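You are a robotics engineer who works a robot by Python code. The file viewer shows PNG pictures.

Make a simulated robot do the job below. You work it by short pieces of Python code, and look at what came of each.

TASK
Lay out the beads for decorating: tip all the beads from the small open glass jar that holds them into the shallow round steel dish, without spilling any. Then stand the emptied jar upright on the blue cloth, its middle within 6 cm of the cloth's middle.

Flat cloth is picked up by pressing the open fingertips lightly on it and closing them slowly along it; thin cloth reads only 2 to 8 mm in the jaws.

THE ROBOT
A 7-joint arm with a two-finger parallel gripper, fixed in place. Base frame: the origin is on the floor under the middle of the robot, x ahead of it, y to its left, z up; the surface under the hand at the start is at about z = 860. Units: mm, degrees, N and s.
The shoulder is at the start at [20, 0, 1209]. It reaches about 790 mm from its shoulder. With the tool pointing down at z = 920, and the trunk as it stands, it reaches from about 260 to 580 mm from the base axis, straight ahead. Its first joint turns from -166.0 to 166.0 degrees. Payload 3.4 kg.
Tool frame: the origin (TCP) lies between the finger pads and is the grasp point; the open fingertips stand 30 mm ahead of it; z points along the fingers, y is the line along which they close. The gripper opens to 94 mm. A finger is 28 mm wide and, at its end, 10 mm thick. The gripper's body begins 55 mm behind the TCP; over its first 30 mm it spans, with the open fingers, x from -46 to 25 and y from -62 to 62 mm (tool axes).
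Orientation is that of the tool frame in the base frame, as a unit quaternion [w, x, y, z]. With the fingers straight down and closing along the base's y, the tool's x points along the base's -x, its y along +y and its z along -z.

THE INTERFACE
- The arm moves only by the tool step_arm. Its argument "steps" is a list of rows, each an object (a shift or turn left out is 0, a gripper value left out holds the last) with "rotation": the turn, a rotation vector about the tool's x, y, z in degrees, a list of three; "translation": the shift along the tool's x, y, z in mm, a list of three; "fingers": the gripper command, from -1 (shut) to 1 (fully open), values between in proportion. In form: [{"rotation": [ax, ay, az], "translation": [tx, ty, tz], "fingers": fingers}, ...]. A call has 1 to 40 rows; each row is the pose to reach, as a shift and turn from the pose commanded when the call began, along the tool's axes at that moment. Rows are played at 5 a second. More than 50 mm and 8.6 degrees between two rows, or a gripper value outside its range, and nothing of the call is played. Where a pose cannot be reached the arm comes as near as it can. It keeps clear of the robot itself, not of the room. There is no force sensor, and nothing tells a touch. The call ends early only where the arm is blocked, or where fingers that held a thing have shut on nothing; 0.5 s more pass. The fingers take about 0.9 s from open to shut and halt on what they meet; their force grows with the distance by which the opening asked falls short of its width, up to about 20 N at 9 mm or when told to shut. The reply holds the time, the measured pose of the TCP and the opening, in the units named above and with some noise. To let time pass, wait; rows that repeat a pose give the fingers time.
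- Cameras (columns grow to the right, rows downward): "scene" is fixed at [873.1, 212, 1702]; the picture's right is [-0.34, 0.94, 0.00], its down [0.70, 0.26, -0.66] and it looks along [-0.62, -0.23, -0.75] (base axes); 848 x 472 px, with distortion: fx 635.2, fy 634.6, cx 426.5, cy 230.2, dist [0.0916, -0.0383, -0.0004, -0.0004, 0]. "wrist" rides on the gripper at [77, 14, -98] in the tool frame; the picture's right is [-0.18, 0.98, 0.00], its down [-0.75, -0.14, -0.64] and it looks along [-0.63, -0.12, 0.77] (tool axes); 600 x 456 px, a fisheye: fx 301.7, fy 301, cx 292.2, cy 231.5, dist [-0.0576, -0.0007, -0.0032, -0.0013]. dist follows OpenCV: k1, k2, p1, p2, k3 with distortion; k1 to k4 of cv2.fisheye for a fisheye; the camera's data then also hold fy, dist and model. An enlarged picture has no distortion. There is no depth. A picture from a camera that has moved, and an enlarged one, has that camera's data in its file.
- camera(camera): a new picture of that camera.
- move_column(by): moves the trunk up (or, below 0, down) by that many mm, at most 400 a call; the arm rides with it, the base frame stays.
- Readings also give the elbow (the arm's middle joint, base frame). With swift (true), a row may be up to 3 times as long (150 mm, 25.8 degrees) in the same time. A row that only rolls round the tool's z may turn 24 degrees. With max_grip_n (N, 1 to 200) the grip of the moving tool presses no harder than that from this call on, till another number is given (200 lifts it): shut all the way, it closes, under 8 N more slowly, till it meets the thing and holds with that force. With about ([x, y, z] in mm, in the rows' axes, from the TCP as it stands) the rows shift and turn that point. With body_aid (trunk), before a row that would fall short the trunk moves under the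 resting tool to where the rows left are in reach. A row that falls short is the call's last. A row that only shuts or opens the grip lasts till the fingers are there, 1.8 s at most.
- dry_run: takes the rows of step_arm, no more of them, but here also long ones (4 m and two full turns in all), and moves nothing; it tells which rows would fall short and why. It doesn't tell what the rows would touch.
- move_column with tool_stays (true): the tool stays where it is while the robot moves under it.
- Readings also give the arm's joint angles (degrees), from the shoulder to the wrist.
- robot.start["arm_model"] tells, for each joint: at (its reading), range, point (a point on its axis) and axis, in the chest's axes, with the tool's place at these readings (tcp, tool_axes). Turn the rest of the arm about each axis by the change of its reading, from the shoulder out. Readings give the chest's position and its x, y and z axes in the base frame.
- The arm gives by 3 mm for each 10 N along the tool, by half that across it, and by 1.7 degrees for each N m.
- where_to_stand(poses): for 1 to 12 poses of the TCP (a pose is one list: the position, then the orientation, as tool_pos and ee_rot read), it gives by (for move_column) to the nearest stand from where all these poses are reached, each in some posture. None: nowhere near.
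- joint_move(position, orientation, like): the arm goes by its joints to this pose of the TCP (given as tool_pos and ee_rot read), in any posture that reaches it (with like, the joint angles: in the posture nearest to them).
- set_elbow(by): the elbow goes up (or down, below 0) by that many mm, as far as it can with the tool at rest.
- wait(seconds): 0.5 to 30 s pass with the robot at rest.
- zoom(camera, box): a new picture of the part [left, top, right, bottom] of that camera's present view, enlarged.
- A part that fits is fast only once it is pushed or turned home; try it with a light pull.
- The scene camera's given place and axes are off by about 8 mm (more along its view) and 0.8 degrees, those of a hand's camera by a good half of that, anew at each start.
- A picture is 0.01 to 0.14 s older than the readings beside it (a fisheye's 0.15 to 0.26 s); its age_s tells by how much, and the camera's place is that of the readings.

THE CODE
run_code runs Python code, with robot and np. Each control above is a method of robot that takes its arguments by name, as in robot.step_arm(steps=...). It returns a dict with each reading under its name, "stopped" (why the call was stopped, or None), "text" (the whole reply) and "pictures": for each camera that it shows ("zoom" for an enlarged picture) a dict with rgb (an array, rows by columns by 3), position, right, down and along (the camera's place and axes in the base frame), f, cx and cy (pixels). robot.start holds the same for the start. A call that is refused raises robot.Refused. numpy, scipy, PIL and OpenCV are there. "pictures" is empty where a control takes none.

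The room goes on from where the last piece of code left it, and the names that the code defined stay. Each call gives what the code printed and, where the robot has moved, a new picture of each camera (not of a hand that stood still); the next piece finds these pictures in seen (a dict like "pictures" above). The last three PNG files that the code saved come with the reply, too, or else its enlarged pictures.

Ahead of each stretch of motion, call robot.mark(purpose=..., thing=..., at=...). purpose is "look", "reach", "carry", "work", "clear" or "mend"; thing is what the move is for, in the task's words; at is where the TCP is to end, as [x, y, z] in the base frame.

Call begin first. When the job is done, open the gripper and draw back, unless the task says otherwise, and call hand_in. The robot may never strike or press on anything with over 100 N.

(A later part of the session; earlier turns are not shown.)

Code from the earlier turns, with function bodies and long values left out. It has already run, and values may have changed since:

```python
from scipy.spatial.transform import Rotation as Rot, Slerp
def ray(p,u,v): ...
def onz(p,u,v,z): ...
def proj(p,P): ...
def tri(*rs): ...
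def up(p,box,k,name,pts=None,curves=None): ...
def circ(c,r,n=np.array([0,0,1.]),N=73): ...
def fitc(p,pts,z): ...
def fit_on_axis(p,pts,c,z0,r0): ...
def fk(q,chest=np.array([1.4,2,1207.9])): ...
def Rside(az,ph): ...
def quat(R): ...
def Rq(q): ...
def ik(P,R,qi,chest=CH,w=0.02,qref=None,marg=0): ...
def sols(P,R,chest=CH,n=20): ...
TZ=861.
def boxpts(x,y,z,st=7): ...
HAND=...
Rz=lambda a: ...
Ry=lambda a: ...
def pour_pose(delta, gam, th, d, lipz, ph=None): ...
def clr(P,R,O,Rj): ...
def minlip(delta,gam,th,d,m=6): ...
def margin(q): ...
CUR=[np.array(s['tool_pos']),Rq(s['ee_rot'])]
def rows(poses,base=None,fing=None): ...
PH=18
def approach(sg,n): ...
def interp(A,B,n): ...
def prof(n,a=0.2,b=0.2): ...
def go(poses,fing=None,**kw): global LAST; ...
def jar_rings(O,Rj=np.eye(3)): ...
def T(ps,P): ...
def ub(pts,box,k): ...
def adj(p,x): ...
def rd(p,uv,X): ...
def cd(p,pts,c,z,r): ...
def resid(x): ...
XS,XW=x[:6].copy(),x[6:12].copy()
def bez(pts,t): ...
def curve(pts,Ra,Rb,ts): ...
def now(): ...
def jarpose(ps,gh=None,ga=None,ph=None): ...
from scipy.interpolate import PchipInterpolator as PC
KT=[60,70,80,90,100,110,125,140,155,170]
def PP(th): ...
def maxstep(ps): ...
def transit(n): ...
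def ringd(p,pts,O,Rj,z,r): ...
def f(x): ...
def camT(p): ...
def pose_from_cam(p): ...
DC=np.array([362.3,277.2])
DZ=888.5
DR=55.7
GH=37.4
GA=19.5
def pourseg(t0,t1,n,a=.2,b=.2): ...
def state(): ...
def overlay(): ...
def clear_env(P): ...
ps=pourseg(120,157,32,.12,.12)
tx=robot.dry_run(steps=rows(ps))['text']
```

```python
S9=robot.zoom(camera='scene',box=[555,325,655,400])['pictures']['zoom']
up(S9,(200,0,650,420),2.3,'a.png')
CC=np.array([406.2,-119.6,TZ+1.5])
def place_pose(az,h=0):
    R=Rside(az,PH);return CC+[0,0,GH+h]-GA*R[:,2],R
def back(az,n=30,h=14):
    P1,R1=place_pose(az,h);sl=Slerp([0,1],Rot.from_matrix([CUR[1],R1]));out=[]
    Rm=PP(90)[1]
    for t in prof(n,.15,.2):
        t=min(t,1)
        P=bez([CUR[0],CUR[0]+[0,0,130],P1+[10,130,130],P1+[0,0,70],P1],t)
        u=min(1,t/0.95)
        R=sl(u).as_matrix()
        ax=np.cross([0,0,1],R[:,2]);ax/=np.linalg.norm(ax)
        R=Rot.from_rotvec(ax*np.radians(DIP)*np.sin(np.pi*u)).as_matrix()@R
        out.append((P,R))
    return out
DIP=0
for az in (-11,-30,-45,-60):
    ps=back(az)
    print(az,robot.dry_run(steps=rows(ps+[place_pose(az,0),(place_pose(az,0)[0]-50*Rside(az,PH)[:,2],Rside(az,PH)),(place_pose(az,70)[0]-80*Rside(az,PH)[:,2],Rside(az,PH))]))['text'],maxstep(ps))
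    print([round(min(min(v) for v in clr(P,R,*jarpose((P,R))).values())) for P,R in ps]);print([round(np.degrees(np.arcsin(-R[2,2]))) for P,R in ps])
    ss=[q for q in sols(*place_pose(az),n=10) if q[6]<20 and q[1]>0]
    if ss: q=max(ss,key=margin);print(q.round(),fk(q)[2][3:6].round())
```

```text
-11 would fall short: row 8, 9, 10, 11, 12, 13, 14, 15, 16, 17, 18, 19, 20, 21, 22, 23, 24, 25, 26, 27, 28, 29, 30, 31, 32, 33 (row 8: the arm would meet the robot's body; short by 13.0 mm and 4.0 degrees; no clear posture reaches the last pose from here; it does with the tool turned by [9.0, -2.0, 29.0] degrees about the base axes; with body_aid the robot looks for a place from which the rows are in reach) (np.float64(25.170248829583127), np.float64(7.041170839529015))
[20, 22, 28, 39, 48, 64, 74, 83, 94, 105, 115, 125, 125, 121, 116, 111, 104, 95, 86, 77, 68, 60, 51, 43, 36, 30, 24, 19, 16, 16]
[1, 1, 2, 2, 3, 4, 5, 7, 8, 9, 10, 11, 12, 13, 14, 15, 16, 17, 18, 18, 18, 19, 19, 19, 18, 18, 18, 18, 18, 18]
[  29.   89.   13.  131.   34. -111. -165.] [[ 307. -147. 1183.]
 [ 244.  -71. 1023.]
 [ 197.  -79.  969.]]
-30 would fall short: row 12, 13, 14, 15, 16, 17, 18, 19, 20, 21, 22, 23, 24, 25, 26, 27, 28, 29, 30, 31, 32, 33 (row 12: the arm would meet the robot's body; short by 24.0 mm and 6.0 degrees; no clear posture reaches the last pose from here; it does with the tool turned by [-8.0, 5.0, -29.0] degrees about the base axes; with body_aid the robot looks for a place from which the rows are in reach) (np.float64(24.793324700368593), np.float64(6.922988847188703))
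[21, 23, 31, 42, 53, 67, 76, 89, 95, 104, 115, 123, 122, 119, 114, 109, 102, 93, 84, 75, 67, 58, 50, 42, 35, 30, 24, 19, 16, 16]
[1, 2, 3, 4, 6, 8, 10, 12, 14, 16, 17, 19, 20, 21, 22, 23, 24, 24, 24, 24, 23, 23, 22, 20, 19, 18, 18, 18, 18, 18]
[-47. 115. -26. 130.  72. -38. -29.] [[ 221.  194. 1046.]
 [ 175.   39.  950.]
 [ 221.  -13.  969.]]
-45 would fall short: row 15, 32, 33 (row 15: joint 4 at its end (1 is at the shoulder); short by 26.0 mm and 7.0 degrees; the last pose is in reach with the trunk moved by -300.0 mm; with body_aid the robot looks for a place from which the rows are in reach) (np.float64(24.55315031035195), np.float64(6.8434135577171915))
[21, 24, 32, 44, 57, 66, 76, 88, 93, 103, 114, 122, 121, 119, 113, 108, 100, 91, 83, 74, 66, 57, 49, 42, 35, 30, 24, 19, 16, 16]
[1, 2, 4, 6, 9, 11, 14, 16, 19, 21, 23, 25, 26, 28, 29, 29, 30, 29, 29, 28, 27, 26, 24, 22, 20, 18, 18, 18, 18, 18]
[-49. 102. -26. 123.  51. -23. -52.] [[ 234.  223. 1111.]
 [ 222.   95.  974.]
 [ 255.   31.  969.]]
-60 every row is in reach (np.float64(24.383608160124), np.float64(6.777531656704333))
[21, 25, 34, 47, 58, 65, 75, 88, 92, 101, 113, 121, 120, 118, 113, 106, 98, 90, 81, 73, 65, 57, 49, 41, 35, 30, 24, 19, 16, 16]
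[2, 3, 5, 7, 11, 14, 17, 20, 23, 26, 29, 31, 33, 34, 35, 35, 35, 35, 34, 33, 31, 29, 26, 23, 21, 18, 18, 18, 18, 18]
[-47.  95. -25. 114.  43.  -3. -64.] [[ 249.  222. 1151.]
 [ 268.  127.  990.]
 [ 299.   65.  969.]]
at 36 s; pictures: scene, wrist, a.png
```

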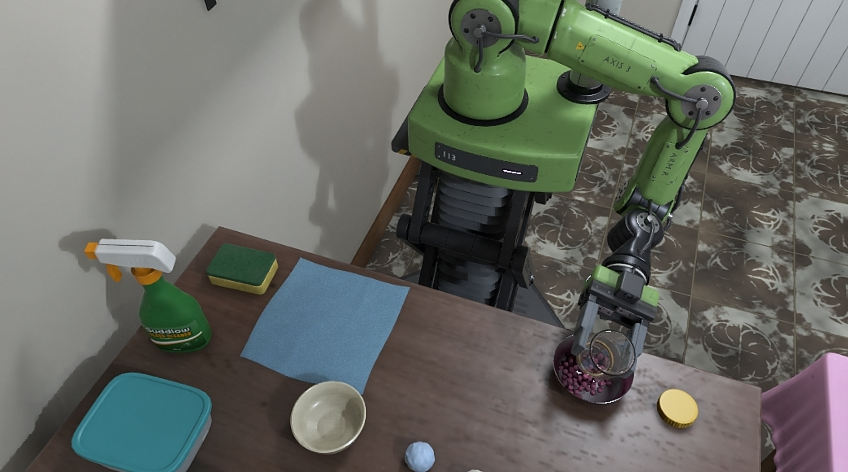

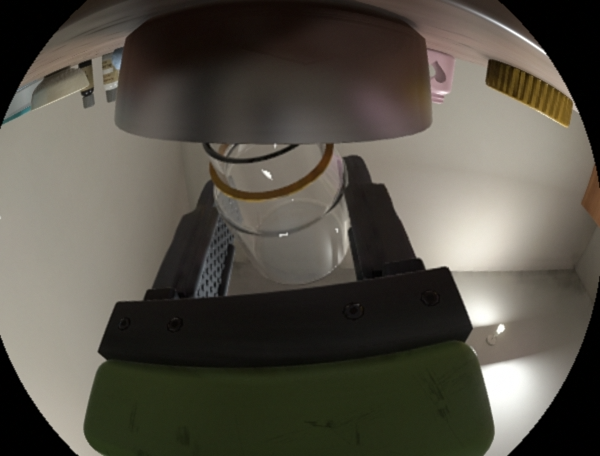

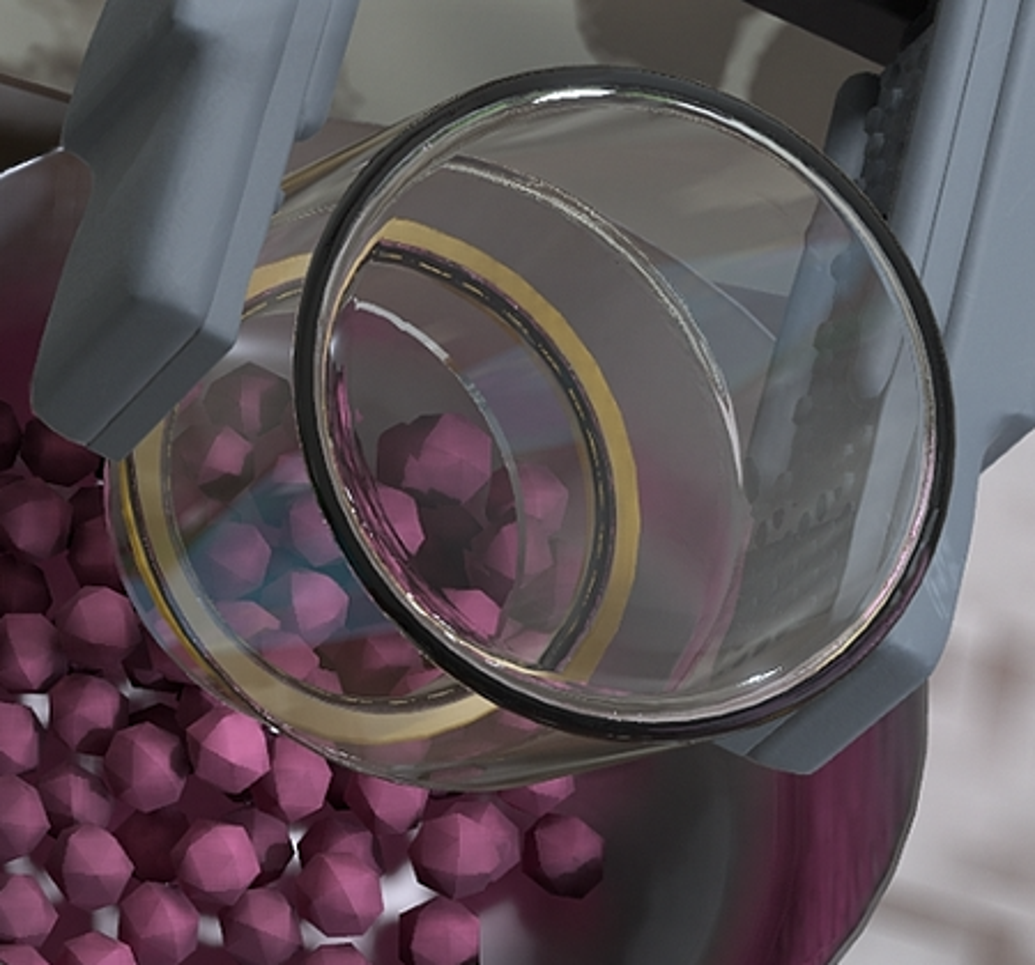

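```python
AZ=-68
ps=back(AZ,28,16)
Rp=Rside(AZ,PH)
tx=robot.dry_run(steps=rows(ps+[place_pose(AZ,0),(place_pose(AZ,0)[0]-50*Rp[:,2],Rp),(place_pose(AZ,70)[0]-100*Rp[:,2],Rp)]))['text'];print(tx,maxstep(ps))
if tx.startswith('every'):
    robot.mark(purpose='carry',thing='emptied jar, onto the blue cloth',at=[float(v) for v in place_pose(AZ)[0]])
    r=go(ps)
    O,Rj=jarpose(now());print(O,Rj[:,2])
    S10=robot.zoom(camera='scene',box=[230,240,430,400])['pictures']['zoom']
    J10=robot.zoom(camera='wrist',box=[170,80,400,300])['pictures']['zoom']
    S11=robot.zoom(camera='scene',box=[480,280,740,470])['pictures']['zoom']
```

```text
every row is in reach (np.float64(26.0572715349779), np.float64(7.232604622812876))
t 41.5 pos [ 398.3 -101.9  923.6] err [-1.   0.5  1.7] 0.36 w 57.3 q [-43.5, 88.8, -23.6, 110.8, 43.9, 6.3, -68.6] elbow [264.2, 211.2, 1185.4] chest [2.7, 1.6, 1207.5] None
[ 405.27 -119.08  880.17] [-0. -0.  1.]
at 41 s; pictures: scene, wrist, 096_zoom.png, 097_zoom.png, 098_zoom.png
```

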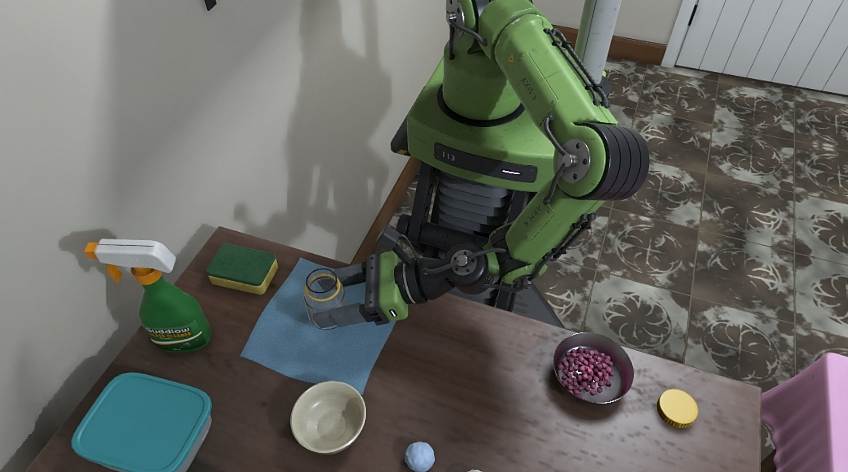

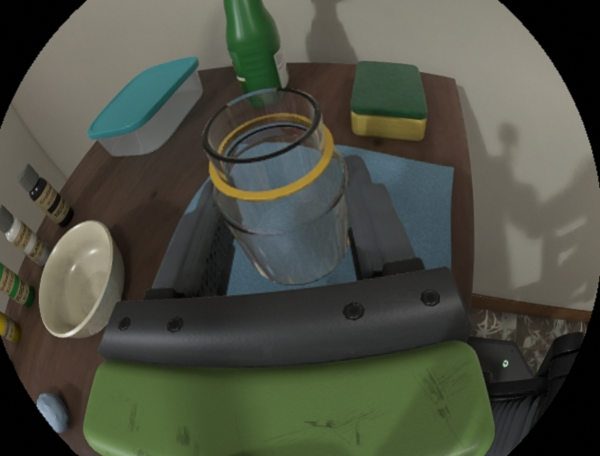

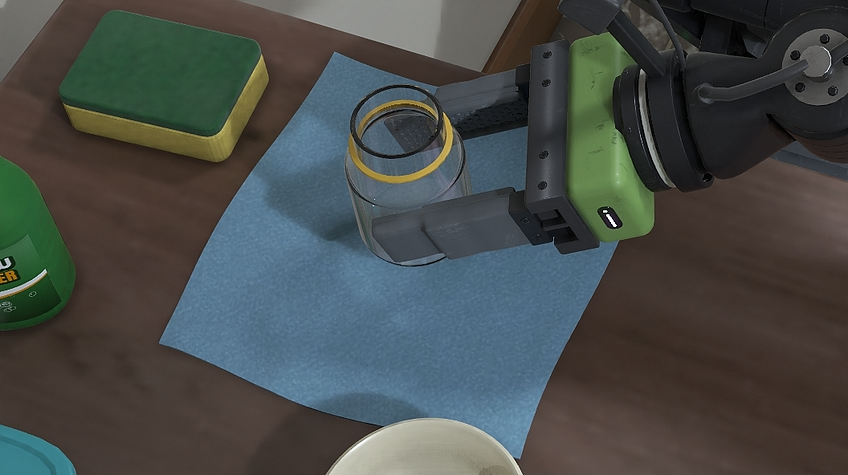

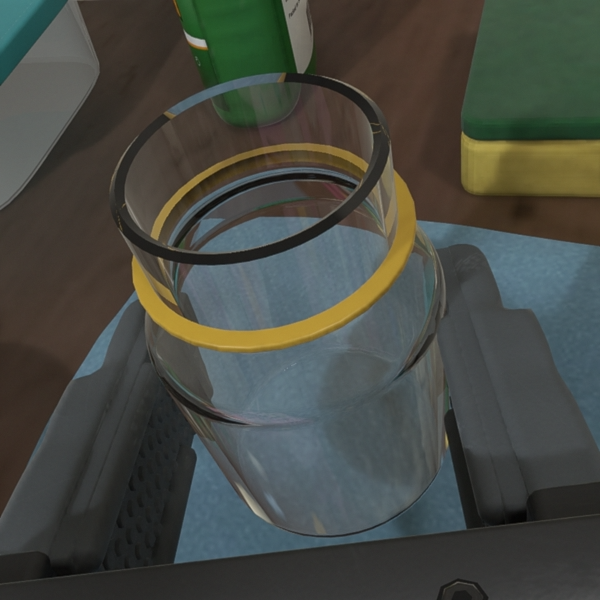

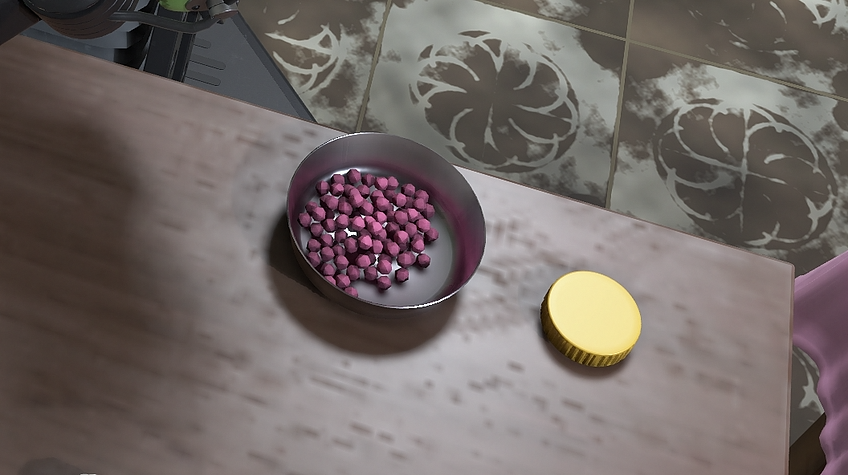

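```python
Pd=CUR[0]+[0,0,-19.0]
r=go(curve([CUR[0],Pd],Rp,Rp,prof(6,.25,.6)))
Pe=Pd-95*Rp[:,2]+[0,0,70]
if r['tool_pos'][2]<908 and not r['stopped']:
    robot.mark(purpose='clear',thing='emptied jar on the blue cloth',at=[float(v) for v in Pe])
    r=go([(Pd,Rp)]*3,fing=[0.35,0.6,0.9])
    if r['width']>80:
        r=go(curve([Pd,Pd-75*Rp[:,2],Pe],Rp,Rp,prof(9,.3,.3)),fing=1)
S12=robot.zoom(camera='scene',box=[230,240,430,400])['pictures']['zoom']
```

```text
t 42.9 pos [ 397.5 -101.9  905. ] err [-1.8  0.5  2.1] 0.36 w 57.3 q [-43.2, 92.0, -23.0, 107.7, 44.1, 7.2, -67.8] elbow [263.7, 211.1, 1163.6] chest [2.4, 1.7, 1207.5] None
t 44.5 pos [ 398.7 -102.8  903.2] err [-0.6 -0.4  0.3] 0.36 w 89.7 q [-43.2, 92.2, -23.0, 107.3, 44.0, 7.5, -68.2] elbow [263.0, 209.6, 1165.8] chest [2.5, 1.6, 1207.5] None
t 46.8 pos [ 365.1  -18.7 1002.8] err [-0.3 -0.1  0.5] 0.32 w 94.2 q [-55.8, 72.7, -19.9, 121.1, 46.9, 18.2, -70.3] elbow [208.2, 254.2, 1272.2] chest [2.3, 2.0, 1207.5] None
at 47 s; pictures: scene, wrist, 103_zoom.png
```

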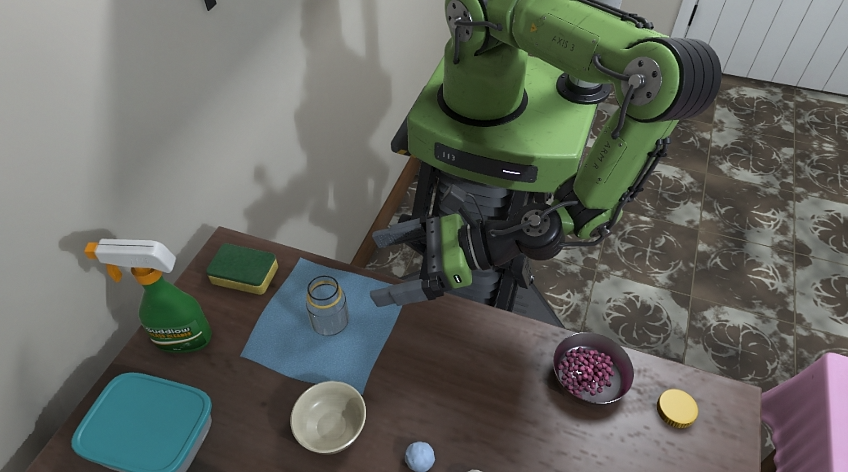

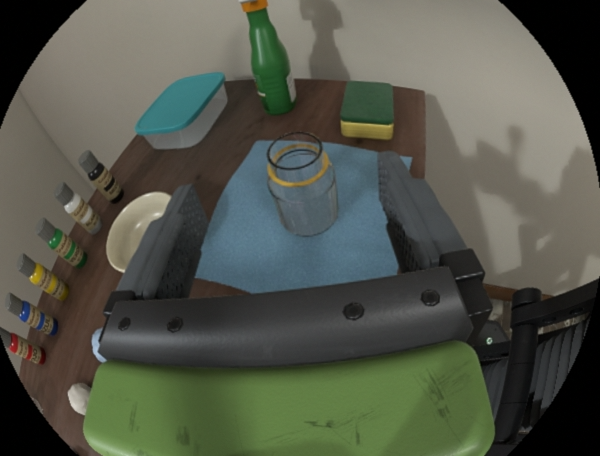

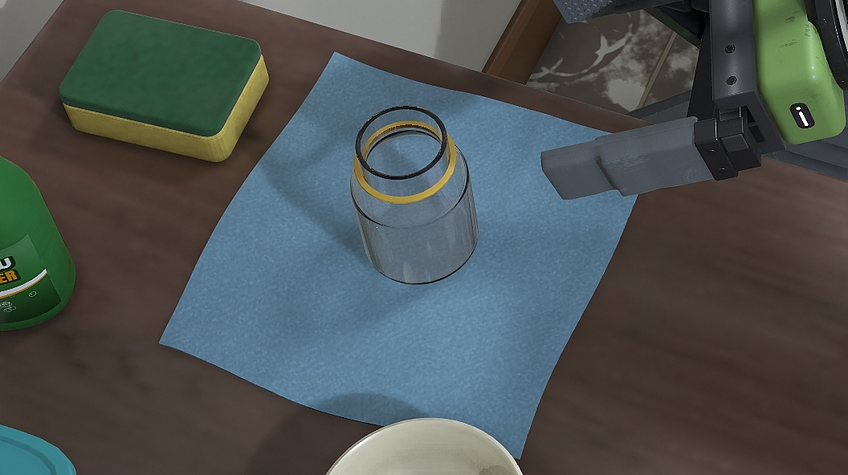

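```python
c,rr,e=fitc(adj(S12,XS),[(376,269),(395,281),(418,284),(445,277),(467,261),(478,236)],864);print(c,rr,np.linalg.norm(c-CC[:2]))
print(fitc(adj(S12,XS),[(355,147),(368,119),(405,105),(435,114),(448,138),(434,167),(398,179),(368,170)],948))
a=robot.zoom(camera='scene',box=[530,315,670,425])
b=robot.zoom(camera='scene',box=[430,200,848,472])
```

```text
[ 405.13 -119.1 ] 29.8 1.1822157681087644
(array([ 405.99, -118.45]), np.float64(22.5), np.float64(0.25))
at 47 s; pictures: 105_zoom.png, 106_zoom.png
```

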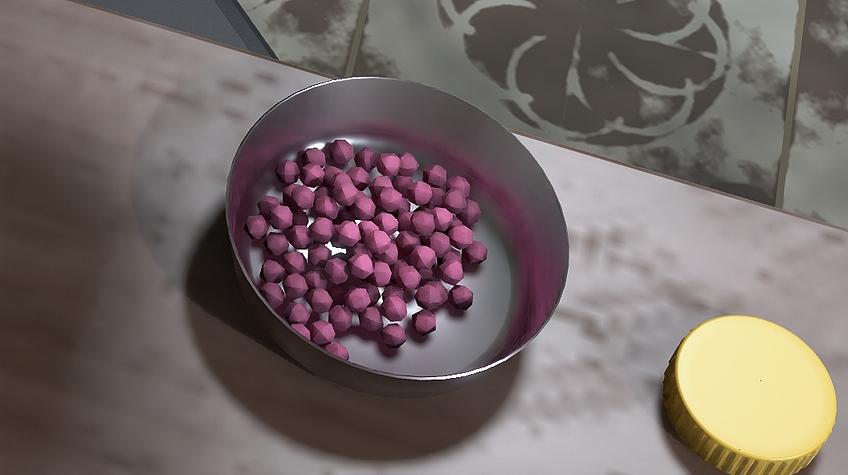

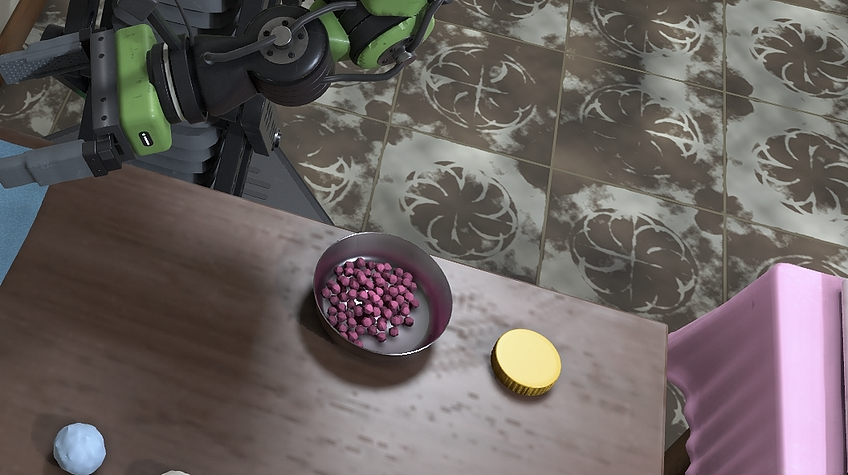

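Request:
hand_in()

```text
Handed in.
```

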